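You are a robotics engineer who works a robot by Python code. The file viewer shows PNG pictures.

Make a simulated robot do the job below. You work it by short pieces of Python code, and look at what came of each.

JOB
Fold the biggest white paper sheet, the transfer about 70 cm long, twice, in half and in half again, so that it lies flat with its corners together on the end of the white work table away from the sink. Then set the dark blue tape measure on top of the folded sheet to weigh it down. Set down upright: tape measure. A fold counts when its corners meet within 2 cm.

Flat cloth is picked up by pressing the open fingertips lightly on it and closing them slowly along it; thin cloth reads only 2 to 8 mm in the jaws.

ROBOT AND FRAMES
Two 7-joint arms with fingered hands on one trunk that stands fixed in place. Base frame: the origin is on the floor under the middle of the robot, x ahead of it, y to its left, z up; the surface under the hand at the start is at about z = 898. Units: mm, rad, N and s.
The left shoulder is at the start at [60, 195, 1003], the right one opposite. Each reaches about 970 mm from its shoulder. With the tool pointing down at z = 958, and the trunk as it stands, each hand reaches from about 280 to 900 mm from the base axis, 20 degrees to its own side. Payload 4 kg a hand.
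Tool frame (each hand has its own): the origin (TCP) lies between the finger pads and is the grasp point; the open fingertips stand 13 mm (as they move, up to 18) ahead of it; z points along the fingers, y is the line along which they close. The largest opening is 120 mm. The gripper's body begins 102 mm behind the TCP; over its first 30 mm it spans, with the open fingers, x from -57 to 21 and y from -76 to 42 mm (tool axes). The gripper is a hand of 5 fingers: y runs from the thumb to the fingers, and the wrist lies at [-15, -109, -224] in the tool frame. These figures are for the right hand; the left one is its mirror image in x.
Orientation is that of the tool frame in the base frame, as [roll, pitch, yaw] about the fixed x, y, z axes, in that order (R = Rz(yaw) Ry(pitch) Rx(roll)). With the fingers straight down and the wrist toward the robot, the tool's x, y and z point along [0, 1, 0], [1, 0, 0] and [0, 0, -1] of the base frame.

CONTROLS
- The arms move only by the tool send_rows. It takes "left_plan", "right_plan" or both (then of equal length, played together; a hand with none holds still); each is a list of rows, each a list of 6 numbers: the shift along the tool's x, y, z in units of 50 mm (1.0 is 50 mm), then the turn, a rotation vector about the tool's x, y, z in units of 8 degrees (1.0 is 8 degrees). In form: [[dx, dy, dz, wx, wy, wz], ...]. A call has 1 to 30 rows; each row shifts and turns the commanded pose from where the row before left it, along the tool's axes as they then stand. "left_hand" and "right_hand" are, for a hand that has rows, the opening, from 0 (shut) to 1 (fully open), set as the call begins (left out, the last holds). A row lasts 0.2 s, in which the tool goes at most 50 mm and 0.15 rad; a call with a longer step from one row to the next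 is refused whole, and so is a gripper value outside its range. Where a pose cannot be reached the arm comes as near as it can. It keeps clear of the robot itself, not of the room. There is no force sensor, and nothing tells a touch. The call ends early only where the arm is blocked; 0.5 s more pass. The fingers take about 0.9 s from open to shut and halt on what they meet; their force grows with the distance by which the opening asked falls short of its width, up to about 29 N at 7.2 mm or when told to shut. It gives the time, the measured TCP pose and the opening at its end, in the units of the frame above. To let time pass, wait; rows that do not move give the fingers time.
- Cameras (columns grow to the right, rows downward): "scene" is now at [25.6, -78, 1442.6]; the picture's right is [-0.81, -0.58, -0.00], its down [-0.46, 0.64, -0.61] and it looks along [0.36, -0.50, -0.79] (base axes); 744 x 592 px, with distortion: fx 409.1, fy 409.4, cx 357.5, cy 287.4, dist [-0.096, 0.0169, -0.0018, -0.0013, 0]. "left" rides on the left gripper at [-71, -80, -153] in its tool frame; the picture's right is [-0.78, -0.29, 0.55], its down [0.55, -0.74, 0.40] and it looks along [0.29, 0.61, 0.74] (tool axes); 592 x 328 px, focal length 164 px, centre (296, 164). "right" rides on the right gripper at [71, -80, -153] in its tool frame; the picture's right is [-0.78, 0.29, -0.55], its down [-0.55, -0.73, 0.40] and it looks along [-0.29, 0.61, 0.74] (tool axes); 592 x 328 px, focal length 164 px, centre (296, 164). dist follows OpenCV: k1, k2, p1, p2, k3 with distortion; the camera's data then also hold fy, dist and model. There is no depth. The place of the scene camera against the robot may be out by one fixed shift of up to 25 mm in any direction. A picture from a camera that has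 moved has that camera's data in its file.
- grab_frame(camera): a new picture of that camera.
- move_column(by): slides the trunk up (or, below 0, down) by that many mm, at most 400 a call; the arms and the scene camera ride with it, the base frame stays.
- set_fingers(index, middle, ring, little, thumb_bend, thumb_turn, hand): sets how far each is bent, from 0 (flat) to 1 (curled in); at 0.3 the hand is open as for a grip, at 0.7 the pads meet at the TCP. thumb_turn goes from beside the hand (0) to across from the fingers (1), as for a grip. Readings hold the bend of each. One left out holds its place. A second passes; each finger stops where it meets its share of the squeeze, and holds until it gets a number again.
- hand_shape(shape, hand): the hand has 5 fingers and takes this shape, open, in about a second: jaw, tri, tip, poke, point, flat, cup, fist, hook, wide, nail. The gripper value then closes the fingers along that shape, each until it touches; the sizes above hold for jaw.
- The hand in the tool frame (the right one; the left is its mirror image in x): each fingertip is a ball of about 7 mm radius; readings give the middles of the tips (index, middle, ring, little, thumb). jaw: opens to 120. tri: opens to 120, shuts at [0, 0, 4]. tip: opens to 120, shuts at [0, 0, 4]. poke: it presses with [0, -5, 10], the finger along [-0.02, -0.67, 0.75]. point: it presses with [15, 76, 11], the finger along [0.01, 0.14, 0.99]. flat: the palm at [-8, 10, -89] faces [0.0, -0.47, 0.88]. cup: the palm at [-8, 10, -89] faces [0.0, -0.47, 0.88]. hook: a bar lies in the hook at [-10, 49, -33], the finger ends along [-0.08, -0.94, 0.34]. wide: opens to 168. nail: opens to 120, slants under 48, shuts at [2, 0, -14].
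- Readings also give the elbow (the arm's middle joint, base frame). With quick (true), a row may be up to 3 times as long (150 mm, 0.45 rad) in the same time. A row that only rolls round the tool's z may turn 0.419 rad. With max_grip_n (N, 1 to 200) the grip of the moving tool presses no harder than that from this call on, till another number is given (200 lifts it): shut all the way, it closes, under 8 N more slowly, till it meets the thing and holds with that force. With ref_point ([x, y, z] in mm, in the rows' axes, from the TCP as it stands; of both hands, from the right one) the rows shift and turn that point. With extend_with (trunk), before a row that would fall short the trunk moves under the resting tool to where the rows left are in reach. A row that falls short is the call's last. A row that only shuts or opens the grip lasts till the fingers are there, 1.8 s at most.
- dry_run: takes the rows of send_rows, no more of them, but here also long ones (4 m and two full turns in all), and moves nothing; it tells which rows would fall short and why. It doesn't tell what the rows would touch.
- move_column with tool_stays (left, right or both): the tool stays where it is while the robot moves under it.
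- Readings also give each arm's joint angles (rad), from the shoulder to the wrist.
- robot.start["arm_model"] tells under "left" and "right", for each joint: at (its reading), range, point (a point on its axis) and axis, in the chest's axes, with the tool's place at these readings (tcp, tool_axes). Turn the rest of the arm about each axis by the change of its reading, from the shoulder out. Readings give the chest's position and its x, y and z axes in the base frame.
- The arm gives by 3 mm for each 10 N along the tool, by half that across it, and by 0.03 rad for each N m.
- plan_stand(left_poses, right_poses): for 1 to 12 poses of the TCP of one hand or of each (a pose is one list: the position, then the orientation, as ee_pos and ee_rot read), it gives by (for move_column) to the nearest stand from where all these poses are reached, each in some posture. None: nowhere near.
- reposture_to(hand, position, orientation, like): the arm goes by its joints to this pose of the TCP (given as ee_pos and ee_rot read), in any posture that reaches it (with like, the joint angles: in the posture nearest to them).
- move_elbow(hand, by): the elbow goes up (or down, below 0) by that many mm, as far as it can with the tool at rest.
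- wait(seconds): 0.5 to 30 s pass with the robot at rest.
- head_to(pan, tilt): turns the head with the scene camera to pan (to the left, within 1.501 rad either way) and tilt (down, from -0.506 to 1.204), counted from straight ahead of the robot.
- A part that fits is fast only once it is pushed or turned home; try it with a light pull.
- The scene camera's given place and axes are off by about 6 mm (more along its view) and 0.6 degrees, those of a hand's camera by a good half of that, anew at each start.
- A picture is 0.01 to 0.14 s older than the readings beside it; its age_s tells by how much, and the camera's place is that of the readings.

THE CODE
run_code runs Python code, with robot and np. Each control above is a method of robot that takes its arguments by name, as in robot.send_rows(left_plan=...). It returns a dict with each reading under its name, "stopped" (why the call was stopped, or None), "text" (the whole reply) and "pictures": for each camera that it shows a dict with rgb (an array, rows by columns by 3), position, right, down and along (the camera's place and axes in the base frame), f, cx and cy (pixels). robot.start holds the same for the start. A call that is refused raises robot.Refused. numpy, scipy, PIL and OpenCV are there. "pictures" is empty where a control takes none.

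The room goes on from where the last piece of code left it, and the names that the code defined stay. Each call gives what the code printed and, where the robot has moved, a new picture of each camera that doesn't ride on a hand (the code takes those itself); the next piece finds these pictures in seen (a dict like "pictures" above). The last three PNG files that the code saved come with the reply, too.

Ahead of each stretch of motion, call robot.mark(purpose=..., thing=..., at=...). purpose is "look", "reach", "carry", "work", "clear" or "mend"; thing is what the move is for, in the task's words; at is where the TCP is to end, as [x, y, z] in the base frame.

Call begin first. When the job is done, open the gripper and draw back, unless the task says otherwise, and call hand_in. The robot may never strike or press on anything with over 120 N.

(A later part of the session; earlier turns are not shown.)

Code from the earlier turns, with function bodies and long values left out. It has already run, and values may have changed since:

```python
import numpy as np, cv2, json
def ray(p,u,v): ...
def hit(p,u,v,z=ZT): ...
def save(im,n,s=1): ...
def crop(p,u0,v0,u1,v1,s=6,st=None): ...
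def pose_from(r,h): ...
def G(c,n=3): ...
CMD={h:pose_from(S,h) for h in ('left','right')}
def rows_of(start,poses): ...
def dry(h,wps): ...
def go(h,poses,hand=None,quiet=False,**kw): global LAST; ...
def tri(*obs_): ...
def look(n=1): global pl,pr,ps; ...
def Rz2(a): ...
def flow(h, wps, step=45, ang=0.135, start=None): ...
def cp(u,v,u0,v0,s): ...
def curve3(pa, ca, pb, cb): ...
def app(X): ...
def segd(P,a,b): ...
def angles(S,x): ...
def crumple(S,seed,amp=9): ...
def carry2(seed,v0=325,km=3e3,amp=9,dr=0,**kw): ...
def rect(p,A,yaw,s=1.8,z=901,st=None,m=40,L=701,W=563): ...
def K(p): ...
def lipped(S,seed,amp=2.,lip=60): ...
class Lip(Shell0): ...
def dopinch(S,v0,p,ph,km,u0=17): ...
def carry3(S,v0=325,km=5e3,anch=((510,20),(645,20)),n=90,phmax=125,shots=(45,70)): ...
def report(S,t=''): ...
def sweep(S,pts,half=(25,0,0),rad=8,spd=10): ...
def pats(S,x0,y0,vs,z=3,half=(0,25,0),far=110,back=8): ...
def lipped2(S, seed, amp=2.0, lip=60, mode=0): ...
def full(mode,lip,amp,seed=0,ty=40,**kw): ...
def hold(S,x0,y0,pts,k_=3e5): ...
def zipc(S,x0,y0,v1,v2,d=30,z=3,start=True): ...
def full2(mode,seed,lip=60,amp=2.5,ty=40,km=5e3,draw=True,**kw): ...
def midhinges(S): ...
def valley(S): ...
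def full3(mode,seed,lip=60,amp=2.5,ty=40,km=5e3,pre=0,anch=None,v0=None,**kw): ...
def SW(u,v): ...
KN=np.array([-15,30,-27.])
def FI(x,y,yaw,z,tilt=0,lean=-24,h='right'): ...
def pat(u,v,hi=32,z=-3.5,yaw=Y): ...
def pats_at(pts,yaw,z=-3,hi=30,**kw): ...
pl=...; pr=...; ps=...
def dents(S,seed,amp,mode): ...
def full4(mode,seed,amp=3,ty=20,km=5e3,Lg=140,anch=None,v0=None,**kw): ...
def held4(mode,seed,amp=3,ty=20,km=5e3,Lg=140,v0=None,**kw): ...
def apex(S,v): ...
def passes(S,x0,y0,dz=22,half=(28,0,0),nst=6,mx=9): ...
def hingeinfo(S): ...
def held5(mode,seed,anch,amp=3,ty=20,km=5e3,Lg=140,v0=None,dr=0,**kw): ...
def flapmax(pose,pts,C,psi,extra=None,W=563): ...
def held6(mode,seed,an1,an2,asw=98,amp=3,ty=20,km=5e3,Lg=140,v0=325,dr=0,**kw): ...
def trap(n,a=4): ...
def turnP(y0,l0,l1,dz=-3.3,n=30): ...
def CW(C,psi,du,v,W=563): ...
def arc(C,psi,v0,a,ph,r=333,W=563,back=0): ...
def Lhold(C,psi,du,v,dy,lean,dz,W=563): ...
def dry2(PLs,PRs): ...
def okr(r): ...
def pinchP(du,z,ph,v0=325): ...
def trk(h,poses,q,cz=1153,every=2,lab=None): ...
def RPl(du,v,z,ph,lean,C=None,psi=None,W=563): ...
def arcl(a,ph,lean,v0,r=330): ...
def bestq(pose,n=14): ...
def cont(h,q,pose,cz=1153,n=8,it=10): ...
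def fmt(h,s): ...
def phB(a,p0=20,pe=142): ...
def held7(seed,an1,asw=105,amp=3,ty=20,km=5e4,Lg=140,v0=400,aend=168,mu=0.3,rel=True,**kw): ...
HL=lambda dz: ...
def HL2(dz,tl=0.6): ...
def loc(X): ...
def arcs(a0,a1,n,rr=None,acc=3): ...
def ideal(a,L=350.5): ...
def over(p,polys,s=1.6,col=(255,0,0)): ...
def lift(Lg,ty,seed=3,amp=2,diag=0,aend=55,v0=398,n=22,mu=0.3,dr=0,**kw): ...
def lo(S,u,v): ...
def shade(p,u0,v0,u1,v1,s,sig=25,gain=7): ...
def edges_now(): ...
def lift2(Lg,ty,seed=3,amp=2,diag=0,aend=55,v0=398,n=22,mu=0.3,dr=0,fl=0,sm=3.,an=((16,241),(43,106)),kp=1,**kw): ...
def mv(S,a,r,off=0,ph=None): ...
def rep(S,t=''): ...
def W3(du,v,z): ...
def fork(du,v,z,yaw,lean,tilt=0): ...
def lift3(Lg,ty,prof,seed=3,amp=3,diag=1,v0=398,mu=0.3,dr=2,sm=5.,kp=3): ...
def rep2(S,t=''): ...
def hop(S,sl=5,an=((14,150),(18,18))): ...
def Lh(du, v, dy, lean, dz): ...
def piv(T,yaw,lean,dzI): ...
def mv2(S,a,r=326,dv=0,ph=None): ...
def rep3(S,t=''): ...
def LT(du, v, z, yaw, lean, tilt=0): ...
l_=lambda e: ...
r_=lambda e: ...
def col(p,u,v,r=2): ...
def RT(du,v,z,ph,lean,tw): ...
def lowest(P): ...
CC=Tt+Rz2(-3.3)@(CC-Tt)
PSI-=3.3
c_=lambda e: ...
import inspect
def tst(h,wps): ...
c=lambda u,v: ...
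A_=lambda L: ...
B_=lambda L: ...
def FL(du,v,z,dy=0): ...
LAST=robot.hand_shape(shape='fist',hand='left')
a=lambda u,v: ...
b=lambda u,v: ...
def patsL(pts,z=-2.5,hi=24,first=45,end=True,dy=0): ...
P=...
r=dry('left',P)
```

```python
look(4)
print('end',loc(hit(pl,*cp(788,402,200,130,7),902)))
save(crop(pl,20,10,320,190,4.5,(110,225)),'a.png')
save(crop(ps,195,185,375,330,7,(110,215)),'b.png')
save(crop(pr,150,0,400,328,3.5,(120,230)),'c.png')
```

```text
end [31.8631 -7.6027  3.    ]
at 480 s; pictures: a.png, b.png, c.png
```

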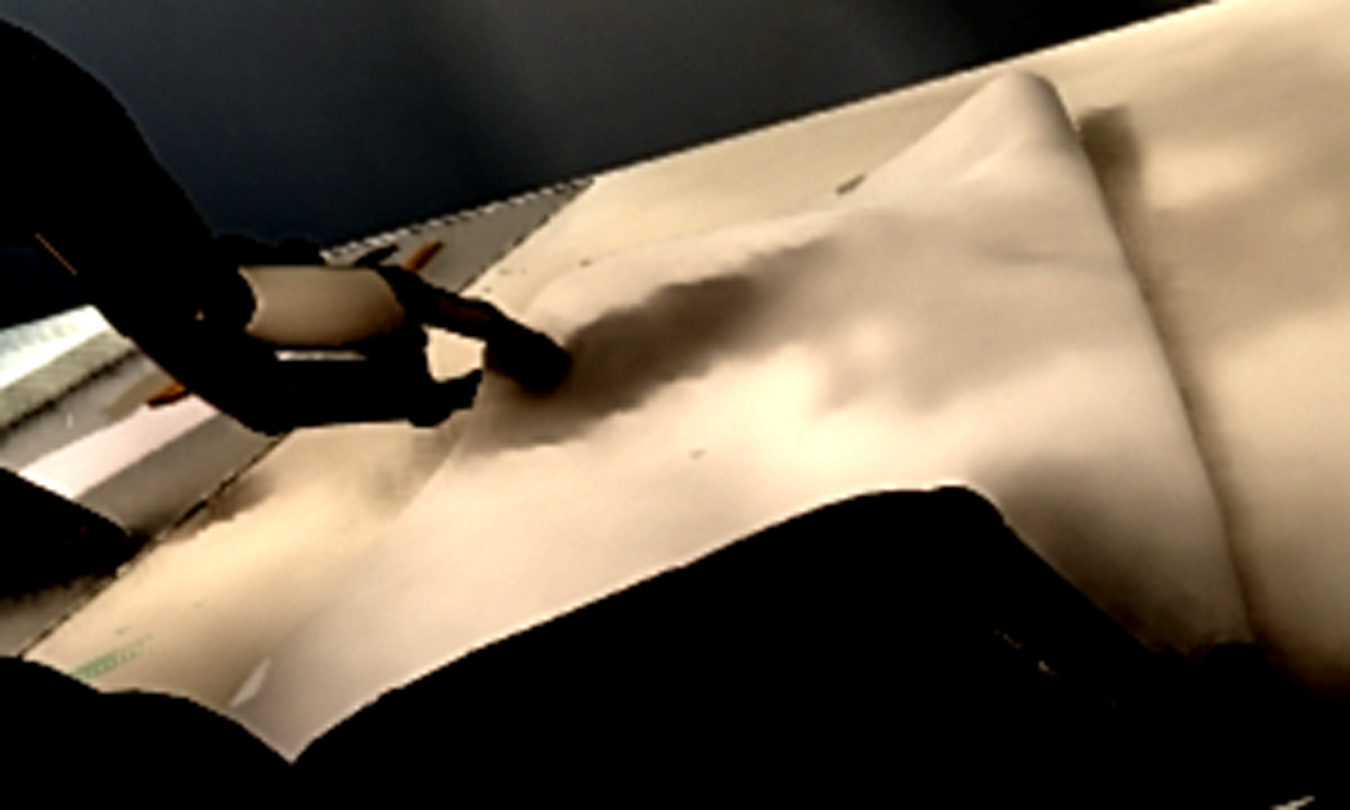

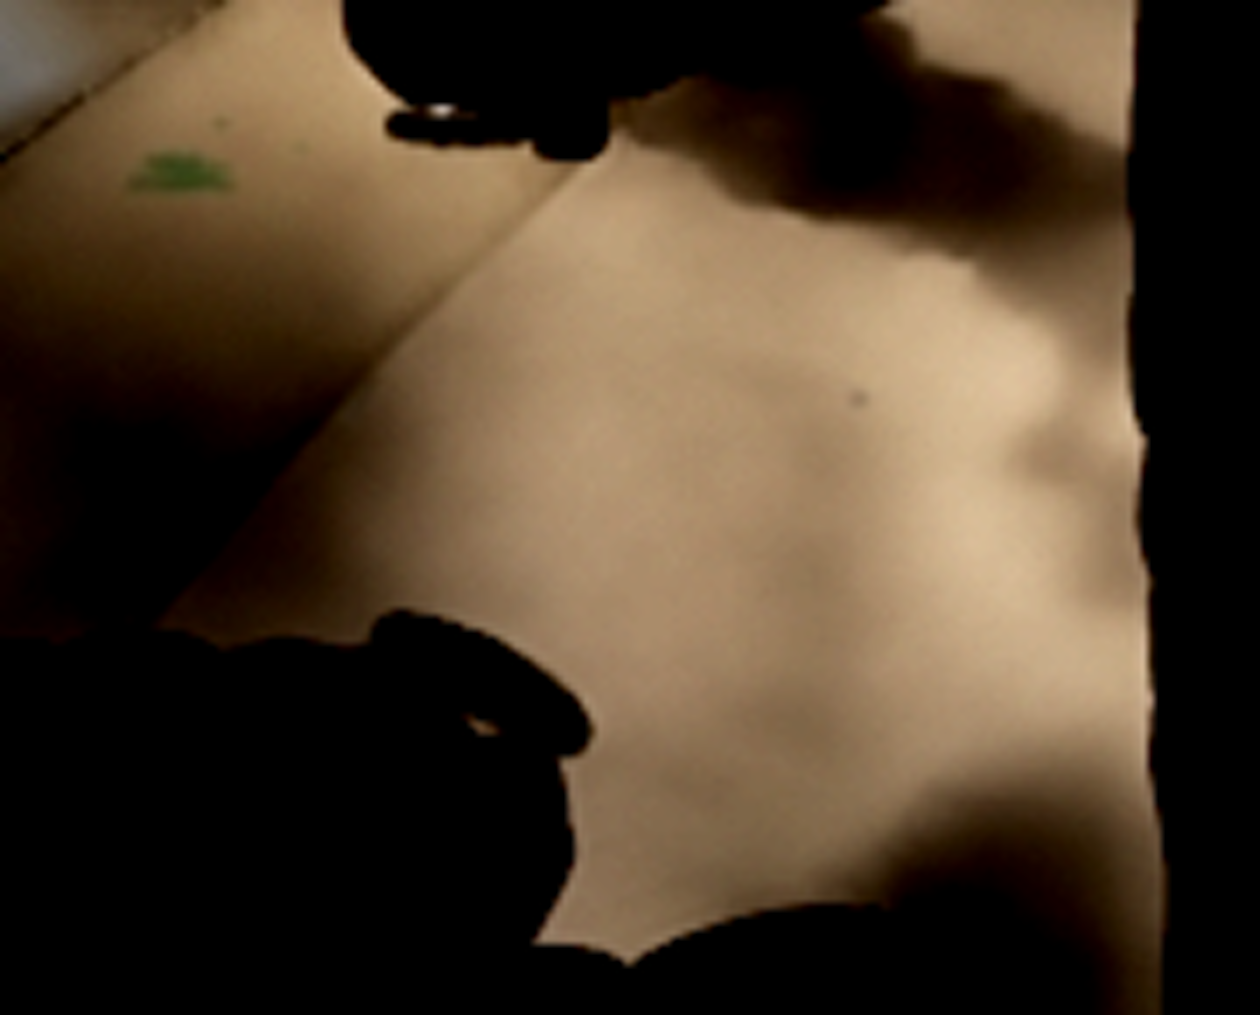

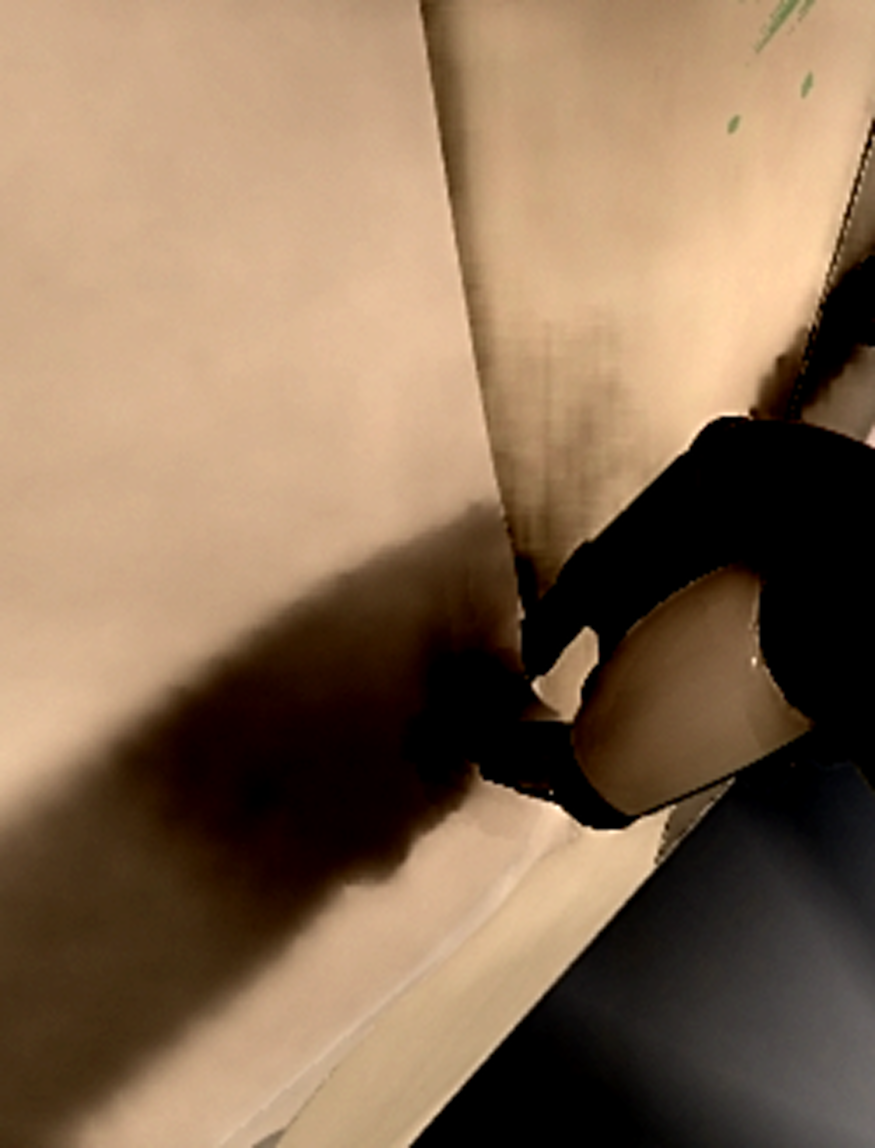

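```python
a=lambda u,v:cp(u,v,20,10,4.5); b=lambda u,v:cp(u,v,195,185,7); c=lambda u,v:cp(u,v,150,0,3.5)
print(loc(np.array(pl['position'])),loc(np.array(pr['position'])))
print('fold',[loc(hit(pl,*a(*u),905)).round().tolist() for u in [(1250,640),(1222,520),(1190,420),(1150,320),(1120,240),(1095,175)]])
print('right edge L',[loc(hit(pl,*a(*u),905)).round().tolist() for u in [(230,700),(270,655),(350,570),(440,470),(525,310),(560,275)]])
print('right edge S',[loc(hit(ps,*b(*u),905)).round().tolist() for u in [(160,625),(280,480),(400,335),(580,165)]])
print('right edge R',[loc(hit(pr,*c(*u),905)).round().tolist() for u in [(420,0),(450,200),(480,400),(515,570)]])
for X in curve3(pl,[a(*u) for u in [(230,700),(270,655),(350,570),(440,470)]],ps,[b(*u) for u in [(160,625),(280,480),(400,335),(580,165)]]): print(loc(X[:3]).round(),X[3].round(1))
print('near base edge',[loc(hit(pl,*cp(*u,200,130,7),900)).round().tolist() for u in [(690,450),(135,640),(80,655),(2,685)]])
```

```text
[ 44.3964 -86.5968 148.4017] [292.8263 239.4721 103.442 ]
fold [[32.0, 41.0, 6.0], [25.0, 90.0, 6.0], [21.0, 146.0, 6.0], [18.0, 226.0, 6.0], [13.0, 315.0, 6.0], [9.0, 415.0, 6.0]]
right edge L [[379.0, 181.0, 6.0], [376.0, 202.0, 6.0], [366.0, 248.0, 6.0], [355.0, 318.0, 6.0], [378.0, 519.0, 6.0], [369.0, 570.0, 6.0]]
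right edge S [[365.0, 75.0, 6.0], [365.0, 140.0, 6.0], [365.0, 210.0, 6.0], [354.0, 307.0, 6.0]]
right edge R [[362.0, 244.0, 6.0], [359.0, 269.0, 6.0], [355.0, 307.0, 6.0], [352.0, 362.0, 6.0]]
[359. 165.  15.] 0.2
[360. 188.  13.] 0.2
[359. 241.   9.] 0.2
[347. 307.  10.] 2.2
near base edge [[47.0, -8.0, 1.0], [131.0, -6.0, 1.0], [139.0, -5.0, 1.0], [150.0, -5.0, 1.0]]
at 480 s; pictures: none, as the robot has not moved
```

```python
p0,o0=CMD['right']; ux=np.r_[Rz2(PSI+2)@[1,0],0]; uy=np.r_[Rz2(PSI+2)@[0,1],0]
P1=[(p0+[0,0,5.5],o0)]
P2=[(p0+[0,0,6.5],o0),(p0+[0,0,7]+ux*4,o0),(p0+[0,0,7]+ux*16,o0),(p0+[0,0,7]+ux*32,o0),(p0+[0,0,12]+ux*48,o0),(p0+[0,0,32]+ux*54,o0),(p0+[0,0,62]+ux*46,o0)]
print(tst('right',P1+P2))
for P in P2[3:]:
    p,o=P; print([(p+o@np.array(q)).round().tolist() for q in ([0,87,-60],[-58,87,-100],[24,87,-100],[-58,40,-144],[-15,-109,-224])])
```

```text
every row is in reach
[[739.0, -603.0, 910.0], [776.0, -609.0, 970.0], [737.0, -558.0, 919.0], [746.0, -583.0, 1020.0], [617.0, -516.0, 1117.0]]
[[755.0, -599.0, 915.0], [791.0, -605.0, 975.0], [752.0, -554.0, 924.0], [761.0, -579.0, 1025.0], [633.0, -513.0, 1122.0]]
[[760.0, -598.0, 935.0], [797.0, -604.0, 995.0], [758.0, -552.0, 944.0], [767.0, -577.0, 1045.0], [638.0, -511.0, 1142.0]]
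[[753.0, -600.0, 965.0], [789.0, -606.0, 1025.0], [750.0, -554.0, 974.0], [759.0, -579.0, 1075.0], [631.0, -513.0, 1172.0]]
at 480 s; pictures: scene
```

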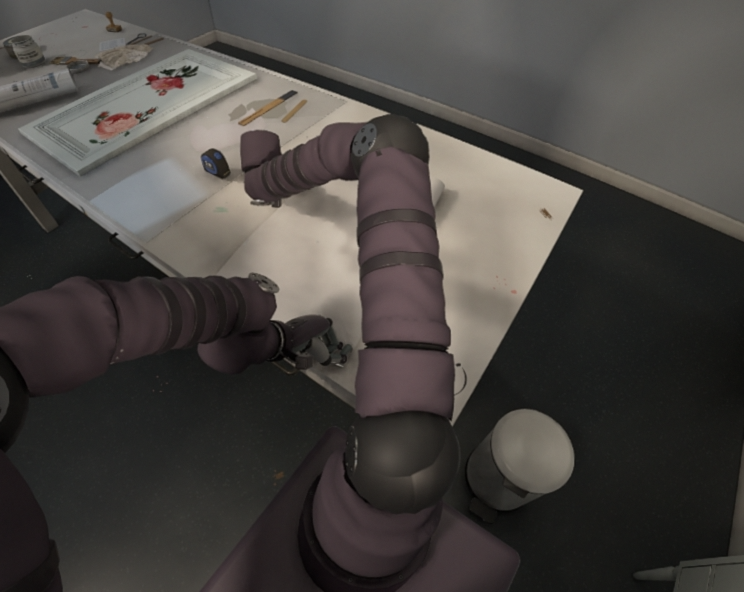

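```python
robot.mark(purpose='clear',thing='paper sheet (let go of the flap)',at=P2[-1][0].round().tolist())
go('right',P1,quiet=True); go('right',P2[:5],hand=0.13,max_grip_n=200); look(2)
```

```text
right t 483.3 pos [665.9, -658.4, 919.0] cmd [ 667.  -658.1  922.6] rot err [-0.01  0.3  -0.17] w 17.4 stopped None
  bend [0.64, 0.93, 0.95, 0.96, 0.64, 1.0] q [0.787, 0.958, 0.541, 1.272, -1.721, 0.82, -0.093] elbow [291.8, -448.2, 1248.7] chest z 1152.5
  tips [[(677.4), (-660.1), (908.0)], [(675.9), (-622.0), (962.2)], [(683.9), (-625.9), (978.2)], [(691.8), (-628.0), (991.1)], [(651.6), (-663.7), (923.9)]]
at 483 s; pictures: scene, h.png
```

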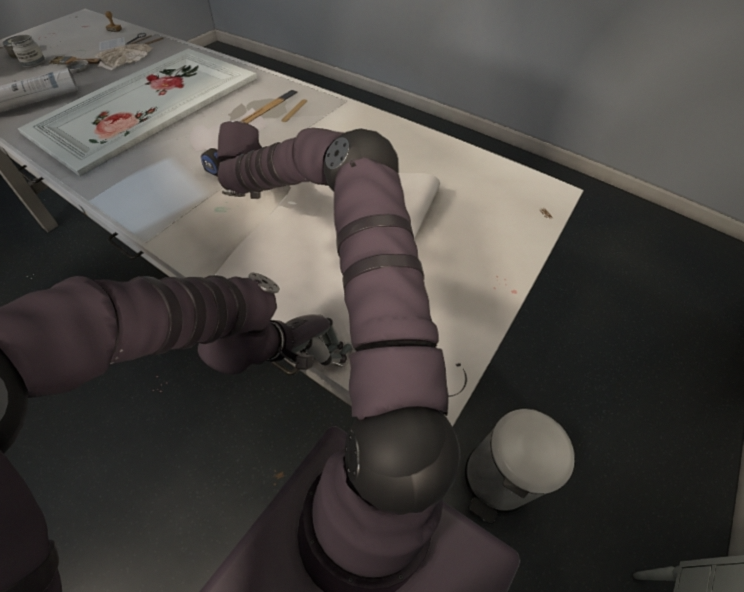

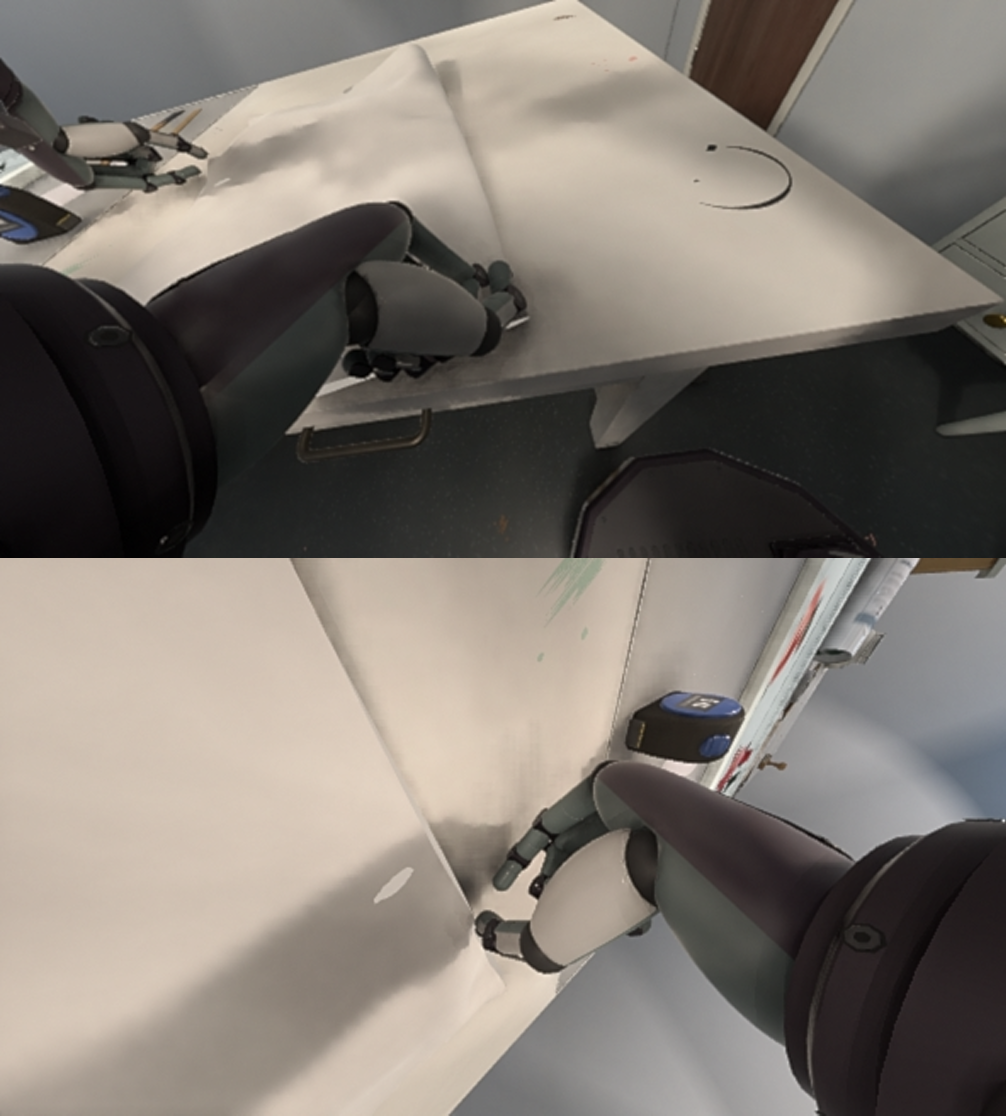

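```python
save(crop(pr,200,190,340,328,8,(130,230)),'a.png'); pr0=pr
def FR(du,v,z,dy=0): return FI(*CW(CC,PSI,du,v),PSI-88-dy,z)
p0,o0=CMD['right']
W=[(p0+[2,0,22],o0),(p0+[-6,0,60],o0),FI(*CW(CC,PSI,220,400),-35,130,lean=5),FR(90,330,110)]
print(tst('right',W+[FR(30,200,30),FR(30,200,0),FR(15,560,0)]))
P=flow('right',W,45,0.14); print(len(P),[round(lowest(q)) for q in P])
qs=cont('right',P) if False else None
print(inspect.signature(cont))
```

```text
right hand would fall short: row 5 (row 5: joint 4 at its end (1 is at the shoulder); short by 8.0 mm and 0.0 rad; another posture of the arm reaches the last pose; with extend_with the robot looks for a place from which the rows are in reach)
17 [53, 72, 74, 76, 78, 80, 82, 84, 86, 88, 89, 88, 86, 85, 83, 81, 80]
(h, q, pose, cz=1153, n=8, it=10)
at 483 s; pictures: scene, a.png
```

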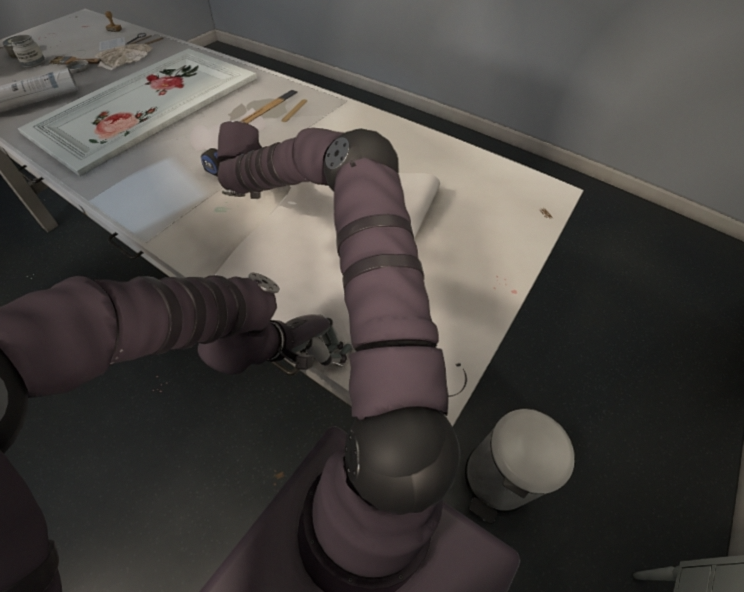

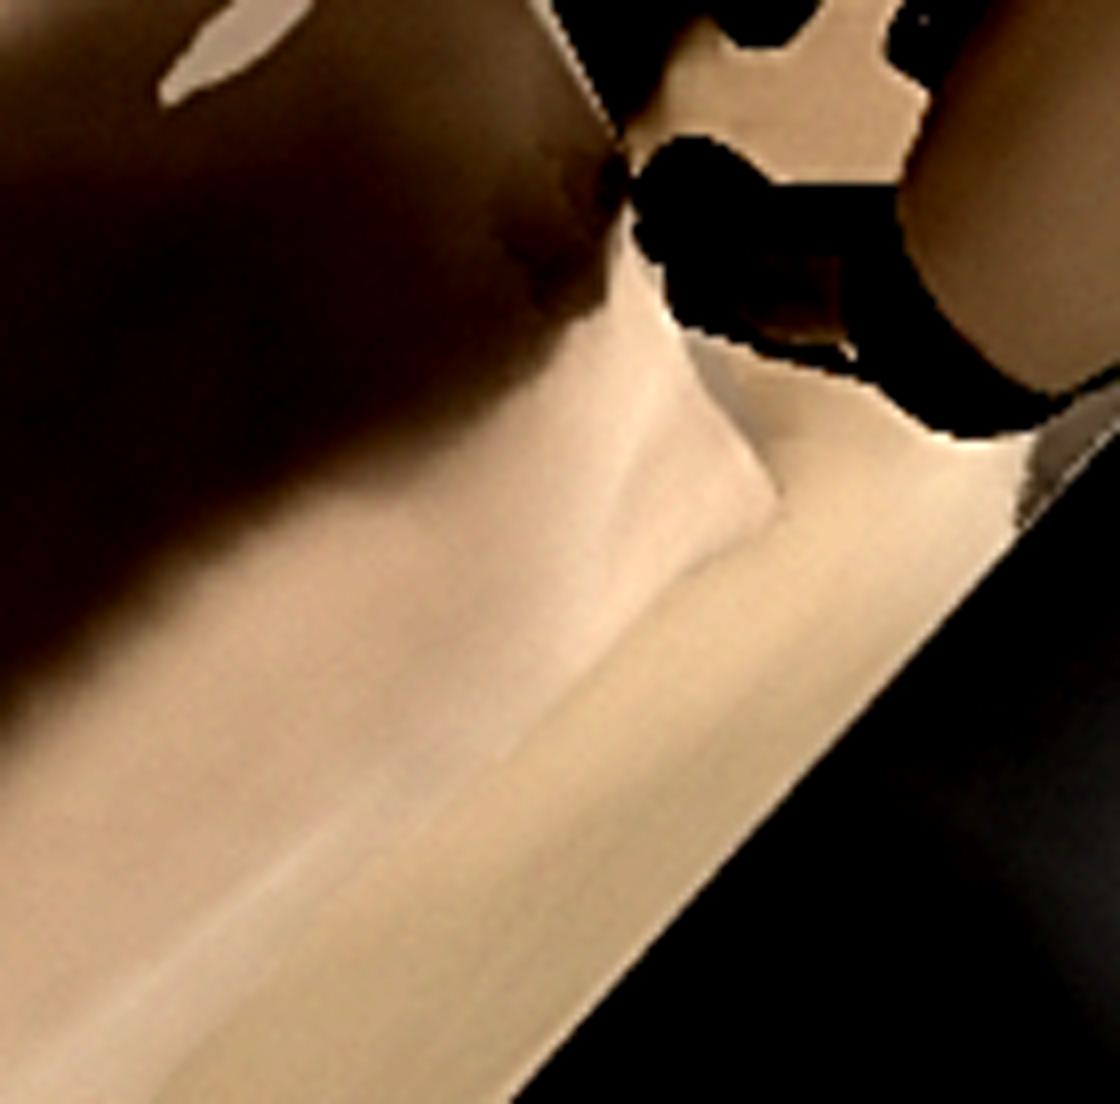

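```python
def FR(du,v,z,yaw=-50,tilt=0): return FI(*CW(CC,PSI,du,v),yaw,z,tilt=tilt)
for yaw in (-10,-25,-40,-55):
    W=[(p0+[2,0,22],o0),(p0+[-6,0,60],o0),FI(*CW(CC,PSI,220,400),yaw/2,130,lean=5),FR(90,330,110,yaw)]
    print(yaw,tst('right',W+[FR(30,200,30,yaw),FR(30,160,0,yaw),FR(22,350,0,yaw),FR(15,560,0,yaw)])[:200])
```

```text
-10 right hand would fall short: row 8 (row 8: the arm is stretched; short by 51.0 mm and 0.0 rad; no clear posture reaches the last pose from here; it does with the tool turned by [-0.419, -0.262, -0.157
-25 right hand would fall short: row 8 (row 8: the arm is stretched; short by 15.0 mm and 0.0 rad; no clear posture reaches the last pose from here; it does with the tool turned by [-0.244, -0.07, -0.07] 
-40 every row is in reach
-55 every row is in reach
at 483 s; pictures: scene
```

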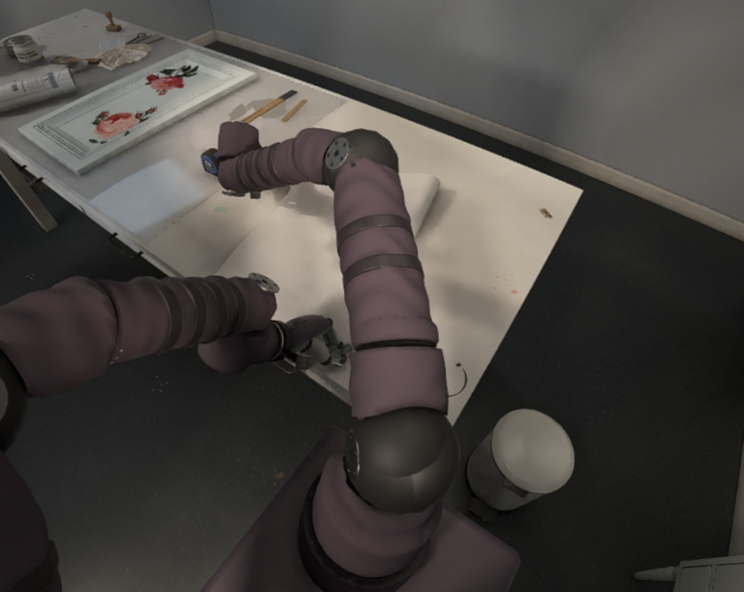

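```python
W=[(p0+[2,0,22],o0),(p0+[-6,0,60],o0),FI(*CW(CC,PSI,220,380),-25,125,lean=5),FR(60,250,95,-50)]
P=flow('right',W,45,0.14); print(len(P),[round(lowest(q)) for q in P])
r=robot.dry_run(right_plan=rows_of(CMD['right'],P)); print(r['text'][:200])
if okr(r):
    robot.mark(purpose='reach',thing='paper sheet (fold line, far half)',at=P[-1][0].round().tolist())
    go('right',P[:8],quiet=True); pr1=G('right',2)
    go('right',P[8:]); LAST=robot.hand_shape(shape='fist',hand='right'); look(2); save(pr1['rgb'],'a.png',2)
```

```text
15 [51, 72, 73, 75, 77, 78, 80, 81, 83, 85, 81, 77, 73, 69, 65]
every row is in reach
right fingertips at the last pose, as now bent (base frame): [[337.0, -555.0, 971.0], [298.0, -558.0, 1024.0], [283.0, -568.0, 1026.0], [271.0, -578.0, 1028.0], [317.0, -531.0, 9
right t 487.8 pos [322.4, -544.7, 976.1] cmd [ 325.9 -543.5  975.4] rot err [0.02 0.01 0.16] w 17.2 stopped None
  bend [0.64, 0.93, 0.95, 0.96, 0.64, 1.0] q [1.297, -0.028, 0.166, 2.498, -1.1, -0.428, 0.993] elbow [72.9, -340.2, 1474.5] chest z 1152.1
  tips [[(333.8), (-554.8), (971.3)], [(294.0), (-557.9), (1024.2)], [(278.9), (-568.1), (1025.5)], [(267.2), (-577.7), (1027.6)], [(314.3), (-531.4), (972.3)]]
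at 489 s; pictures: scene, h.png, a.png
```

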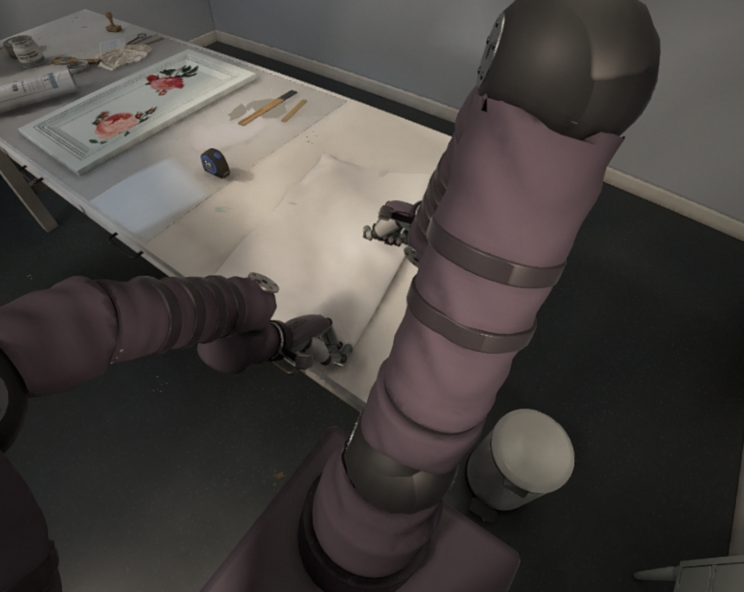

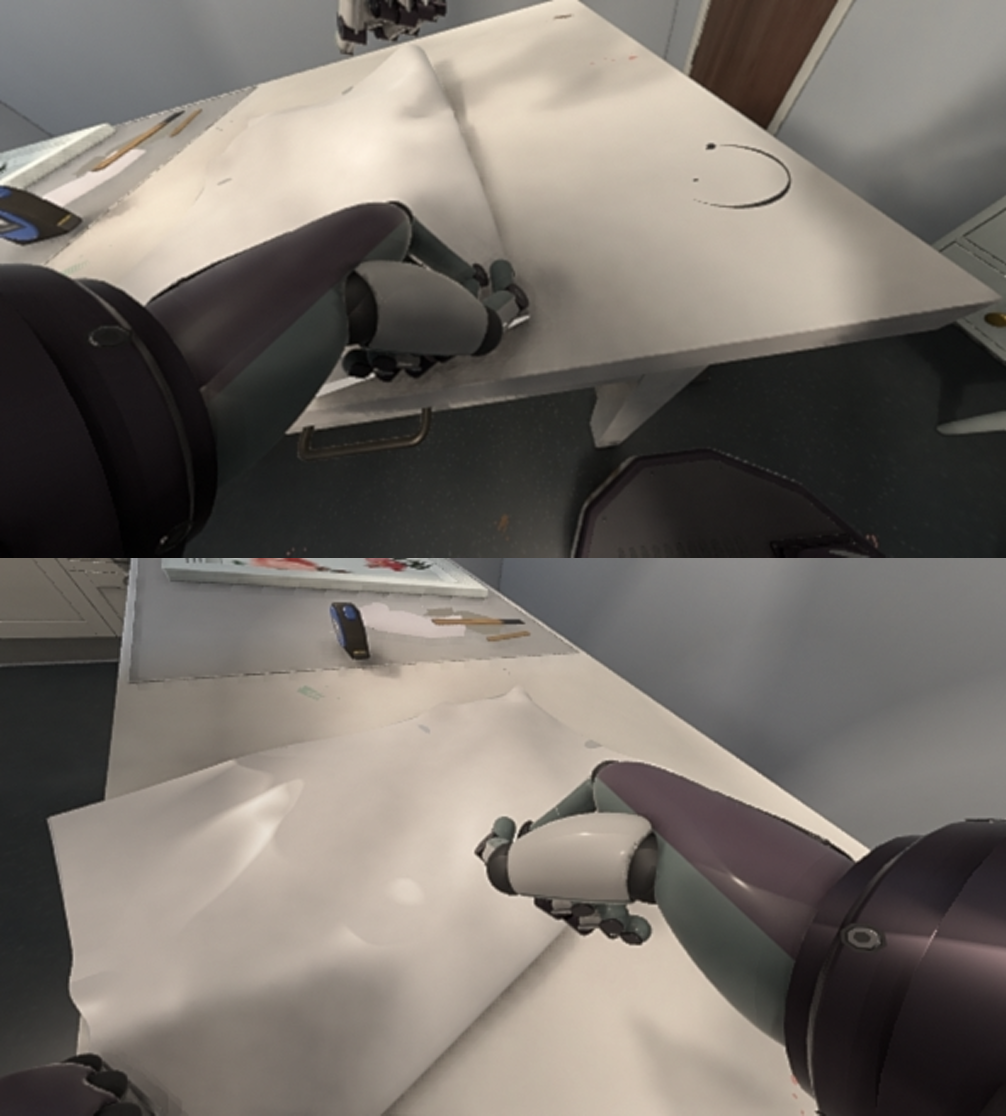

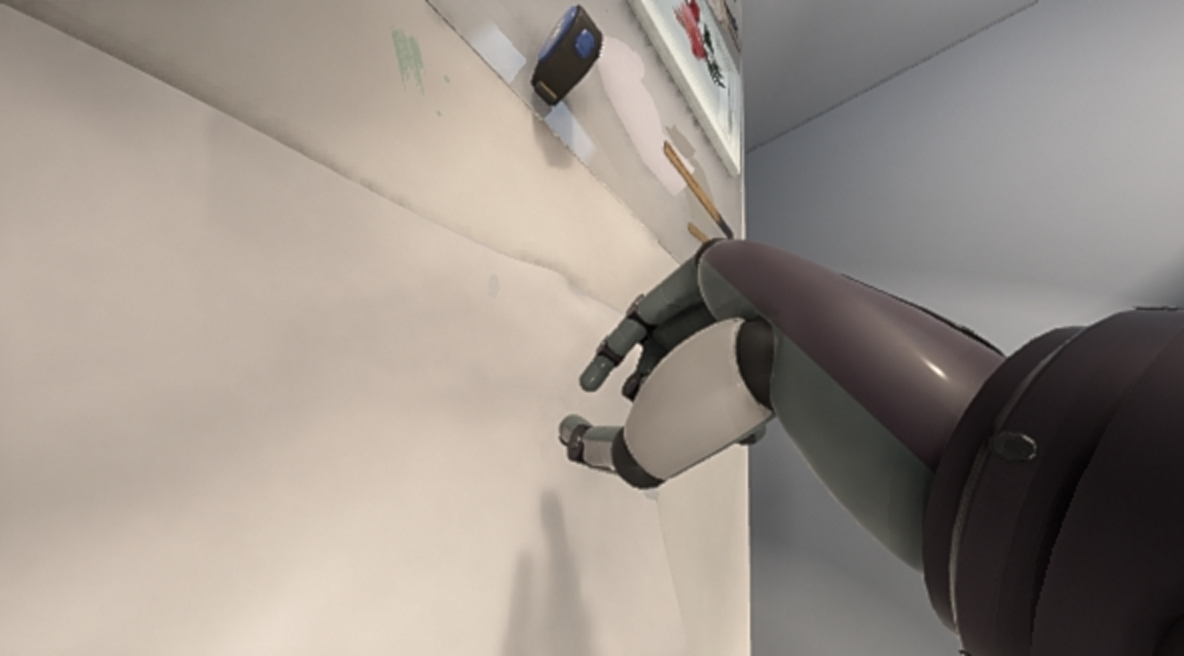

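```python
look(4)
save(np.hstack([crop(pr,15,110,175,310,5,(120,215)),cv2.resize(crop(pr,240,60,370,125,6,(120,225)),(780,390))[np.clip(np.arange(1000),0,389)]]),'a.png')
save(crop(ps,215,140,440,370,5,(110,215)),'b.png')
```

```text
at 489 s; pictures: h.png, a.png, b.png
```

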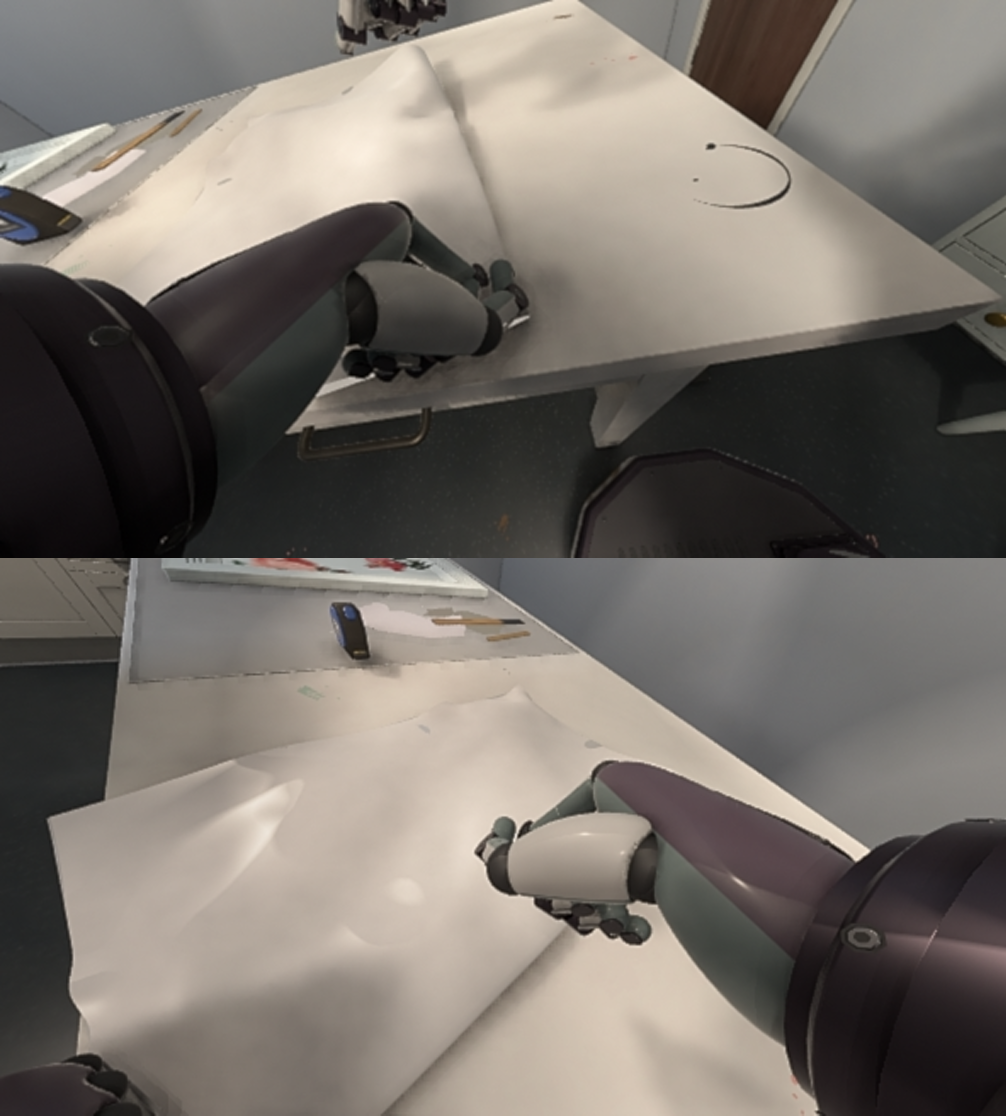

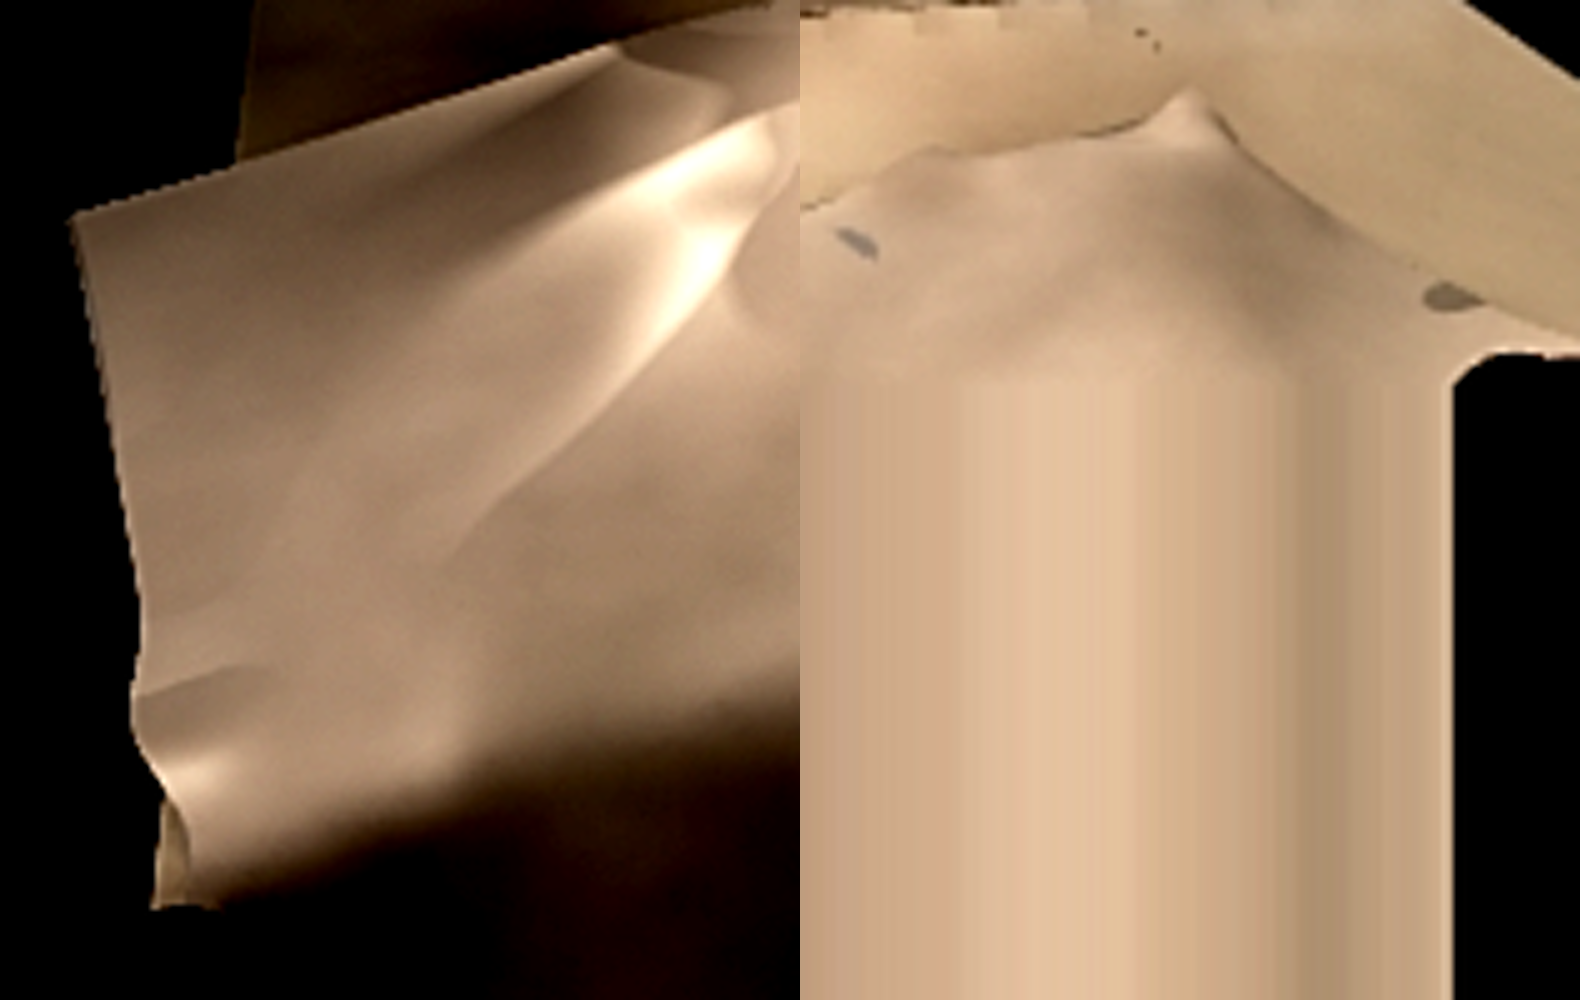

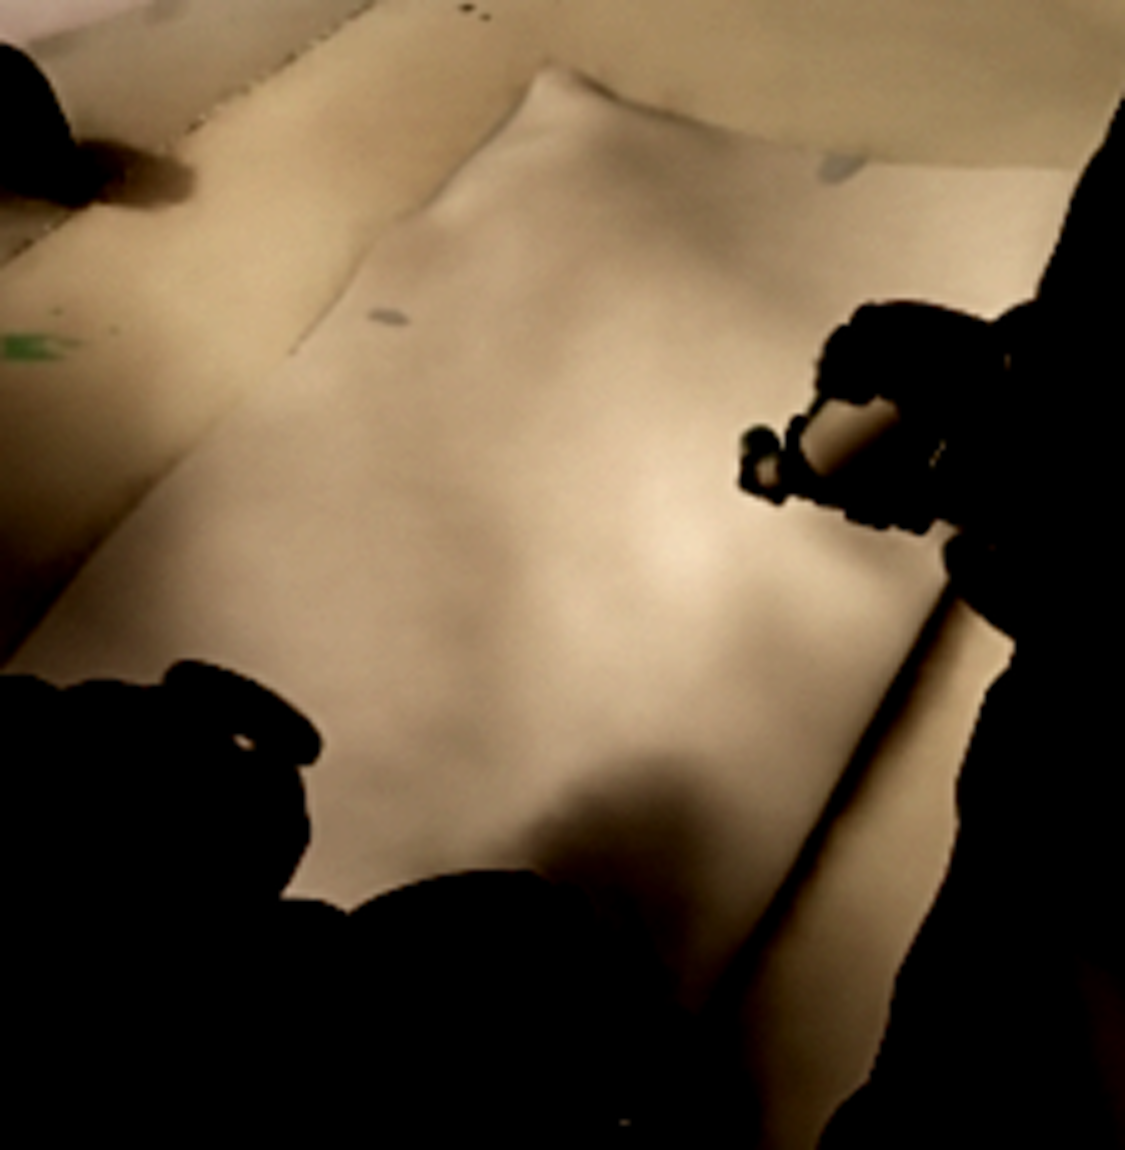

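```python
b=lambda u,v:cp(u,v,215,140,5)
X,e=tri((ps,b(548,68)),(pr,cp(390,92,240,60,6))); print('D',X,loc(X),e)
print('A',loc(hit(pr,*cp(72,220,15,110,5),903)))
fs=[b(*u) for u in [(730,965),(790,860),(860,735),(945,585)]]
fr=[((u+.5)/1.7-.5,(v-558+.5)/1.7-.5) for u,v in [(383,1114),(450,1046),(510,988),(572,930)]]
for z in (903,912): print([loc(hit(ps,*u,z)).round().tolist() for u in fs],[loc(hit(pr,*u,z)).round().tolist() for u in fr])
print(loc(np.array(pr['position'])))
fl=[((u+.5)/1.7-.5,(v+.5)/1.7-.5) for u,v in [(502,250),(490,205),(470,150),(452,108),(440,80)]]
for z in (903,912): print([loc(hit(pl,*u,z)).round().tolist() for u in fl])
print('tent top',[loc(np.array(pl['position'])+ray(pl,(412+.5)/1.7-.5,(44+.5)/1.7-.5)*t).round().tolist() for t in (600,640,660,680)])
```

```text
D [ 670.6 -820.6  908.2] [348.8467 553.149    9.2   ] [[0.1, -0.1], [-0.1, 0.0]]
A [363.8225   5.6064   4.    ]
[[27.0, 69.0, 4.0], [25.0, 123.0, 4.0], [22.0, 193.0, 4.0], [18.0, 287.0, 4.0]] [[22.0, 97.0, 4.0], [20.0, 145.0, 4.0], [17.0, 200.0, 4.0], [11.0, 276.0, 4.0]]
[[25.0, 64.0, 13.0], [23.0, 118.0, 13.0], [20.0, 187.0, 13.0], [16.0, 279.0, 13.0]] [[22.0, 99.0, 13.0], [21.0, 145.0, 13.0], [17.0, 198.0, 13.0], [11.0, 271.0, 13.0]]
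[ 26.8107 140.7163 243.2025]
[[32.0, 51.0, 4.0], [27.0, 104.0, 4.0], [22.0, 202.0, 4.0], [19.0, 323.0, 4.0], [16.0, 444.0, 4.0]]
[[33.0, 43.0, 13.0], [28.0, 93.0, 13.0], [23.0, 184.0, 13.0], [21.0, 297.0, 13.0], [18.0, 411.0, 13.0]]
tent top [[38.0, 505.0, 44.0], [38.0, 544.0, 38.0], [37.0, 564.0, 34.0], [37.0, 583.0, 31.0]]
at 489 s; pictures: none, as the robot has not moved
```

```python
ln=lambda v: np.interp(v,[100,200,290,440,563],[24,20,15,10,5])
yw=lambda v: np.interp(v,[130,260,450],[-45,-58,-85])
P=flow('right',[FR(45,170,50,-46),FR(ln(135)+14,135,18,-45)],40,0.13)+[FR(ln(135)+14,135,z,-45) for z in (6,1,0.3)]
vs=135+(450-135)*trap(14,3)
P+=[FR(ln(v)+14,v,0.3,yw(v)) for v in vs]
r=dry('right',P)
if okr(r):
    robot.mark(purpose='work',thing='paper sheet (crease the first fold)',at=P[-1][0].round().tolist())
    go('right',P); look(2)
    p,Rr=pose_from(LAST,'right'); print(loc(p+Rr@KN))
```

```text
every row is in reach
right fingertips at the last pose, as now bent (base frame): [[329.0, -746.0, 942.0], [316.0, -746.0, 937.0], [301.0, -745.0, 937.0], [287.0, -746.0, 933.0], [367.0, -786.0, 910.0]]
right t 496.5 pos [352.2, -754.4, 881.7] cmd [ 353.2 -753.5  880.7] rot err [ 0.42 -0.34  0.17] w 0.0 stopped None
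  bend [0.99, 1.0, 1.0, 1.0, 0.98, 0.85] q [-1.499, -0.553, -2.55, 1.613, 1.457, -0.152, -1.297] elbow [63.1, -490.1, 1344.4] chest z 1150.7
  tips [[(327.4), (-749.9), (945.2)], [(314.6), (-746.9), (940.8)], [(298.9), (-747.0), (940.8)], [(285.2), (-748.9), (940.9)], [(367.5), (-784.1), (910.2)]]
[ 22.5665 450.8352   1.1725]
at 496 s; pictures: scene, h.png
```

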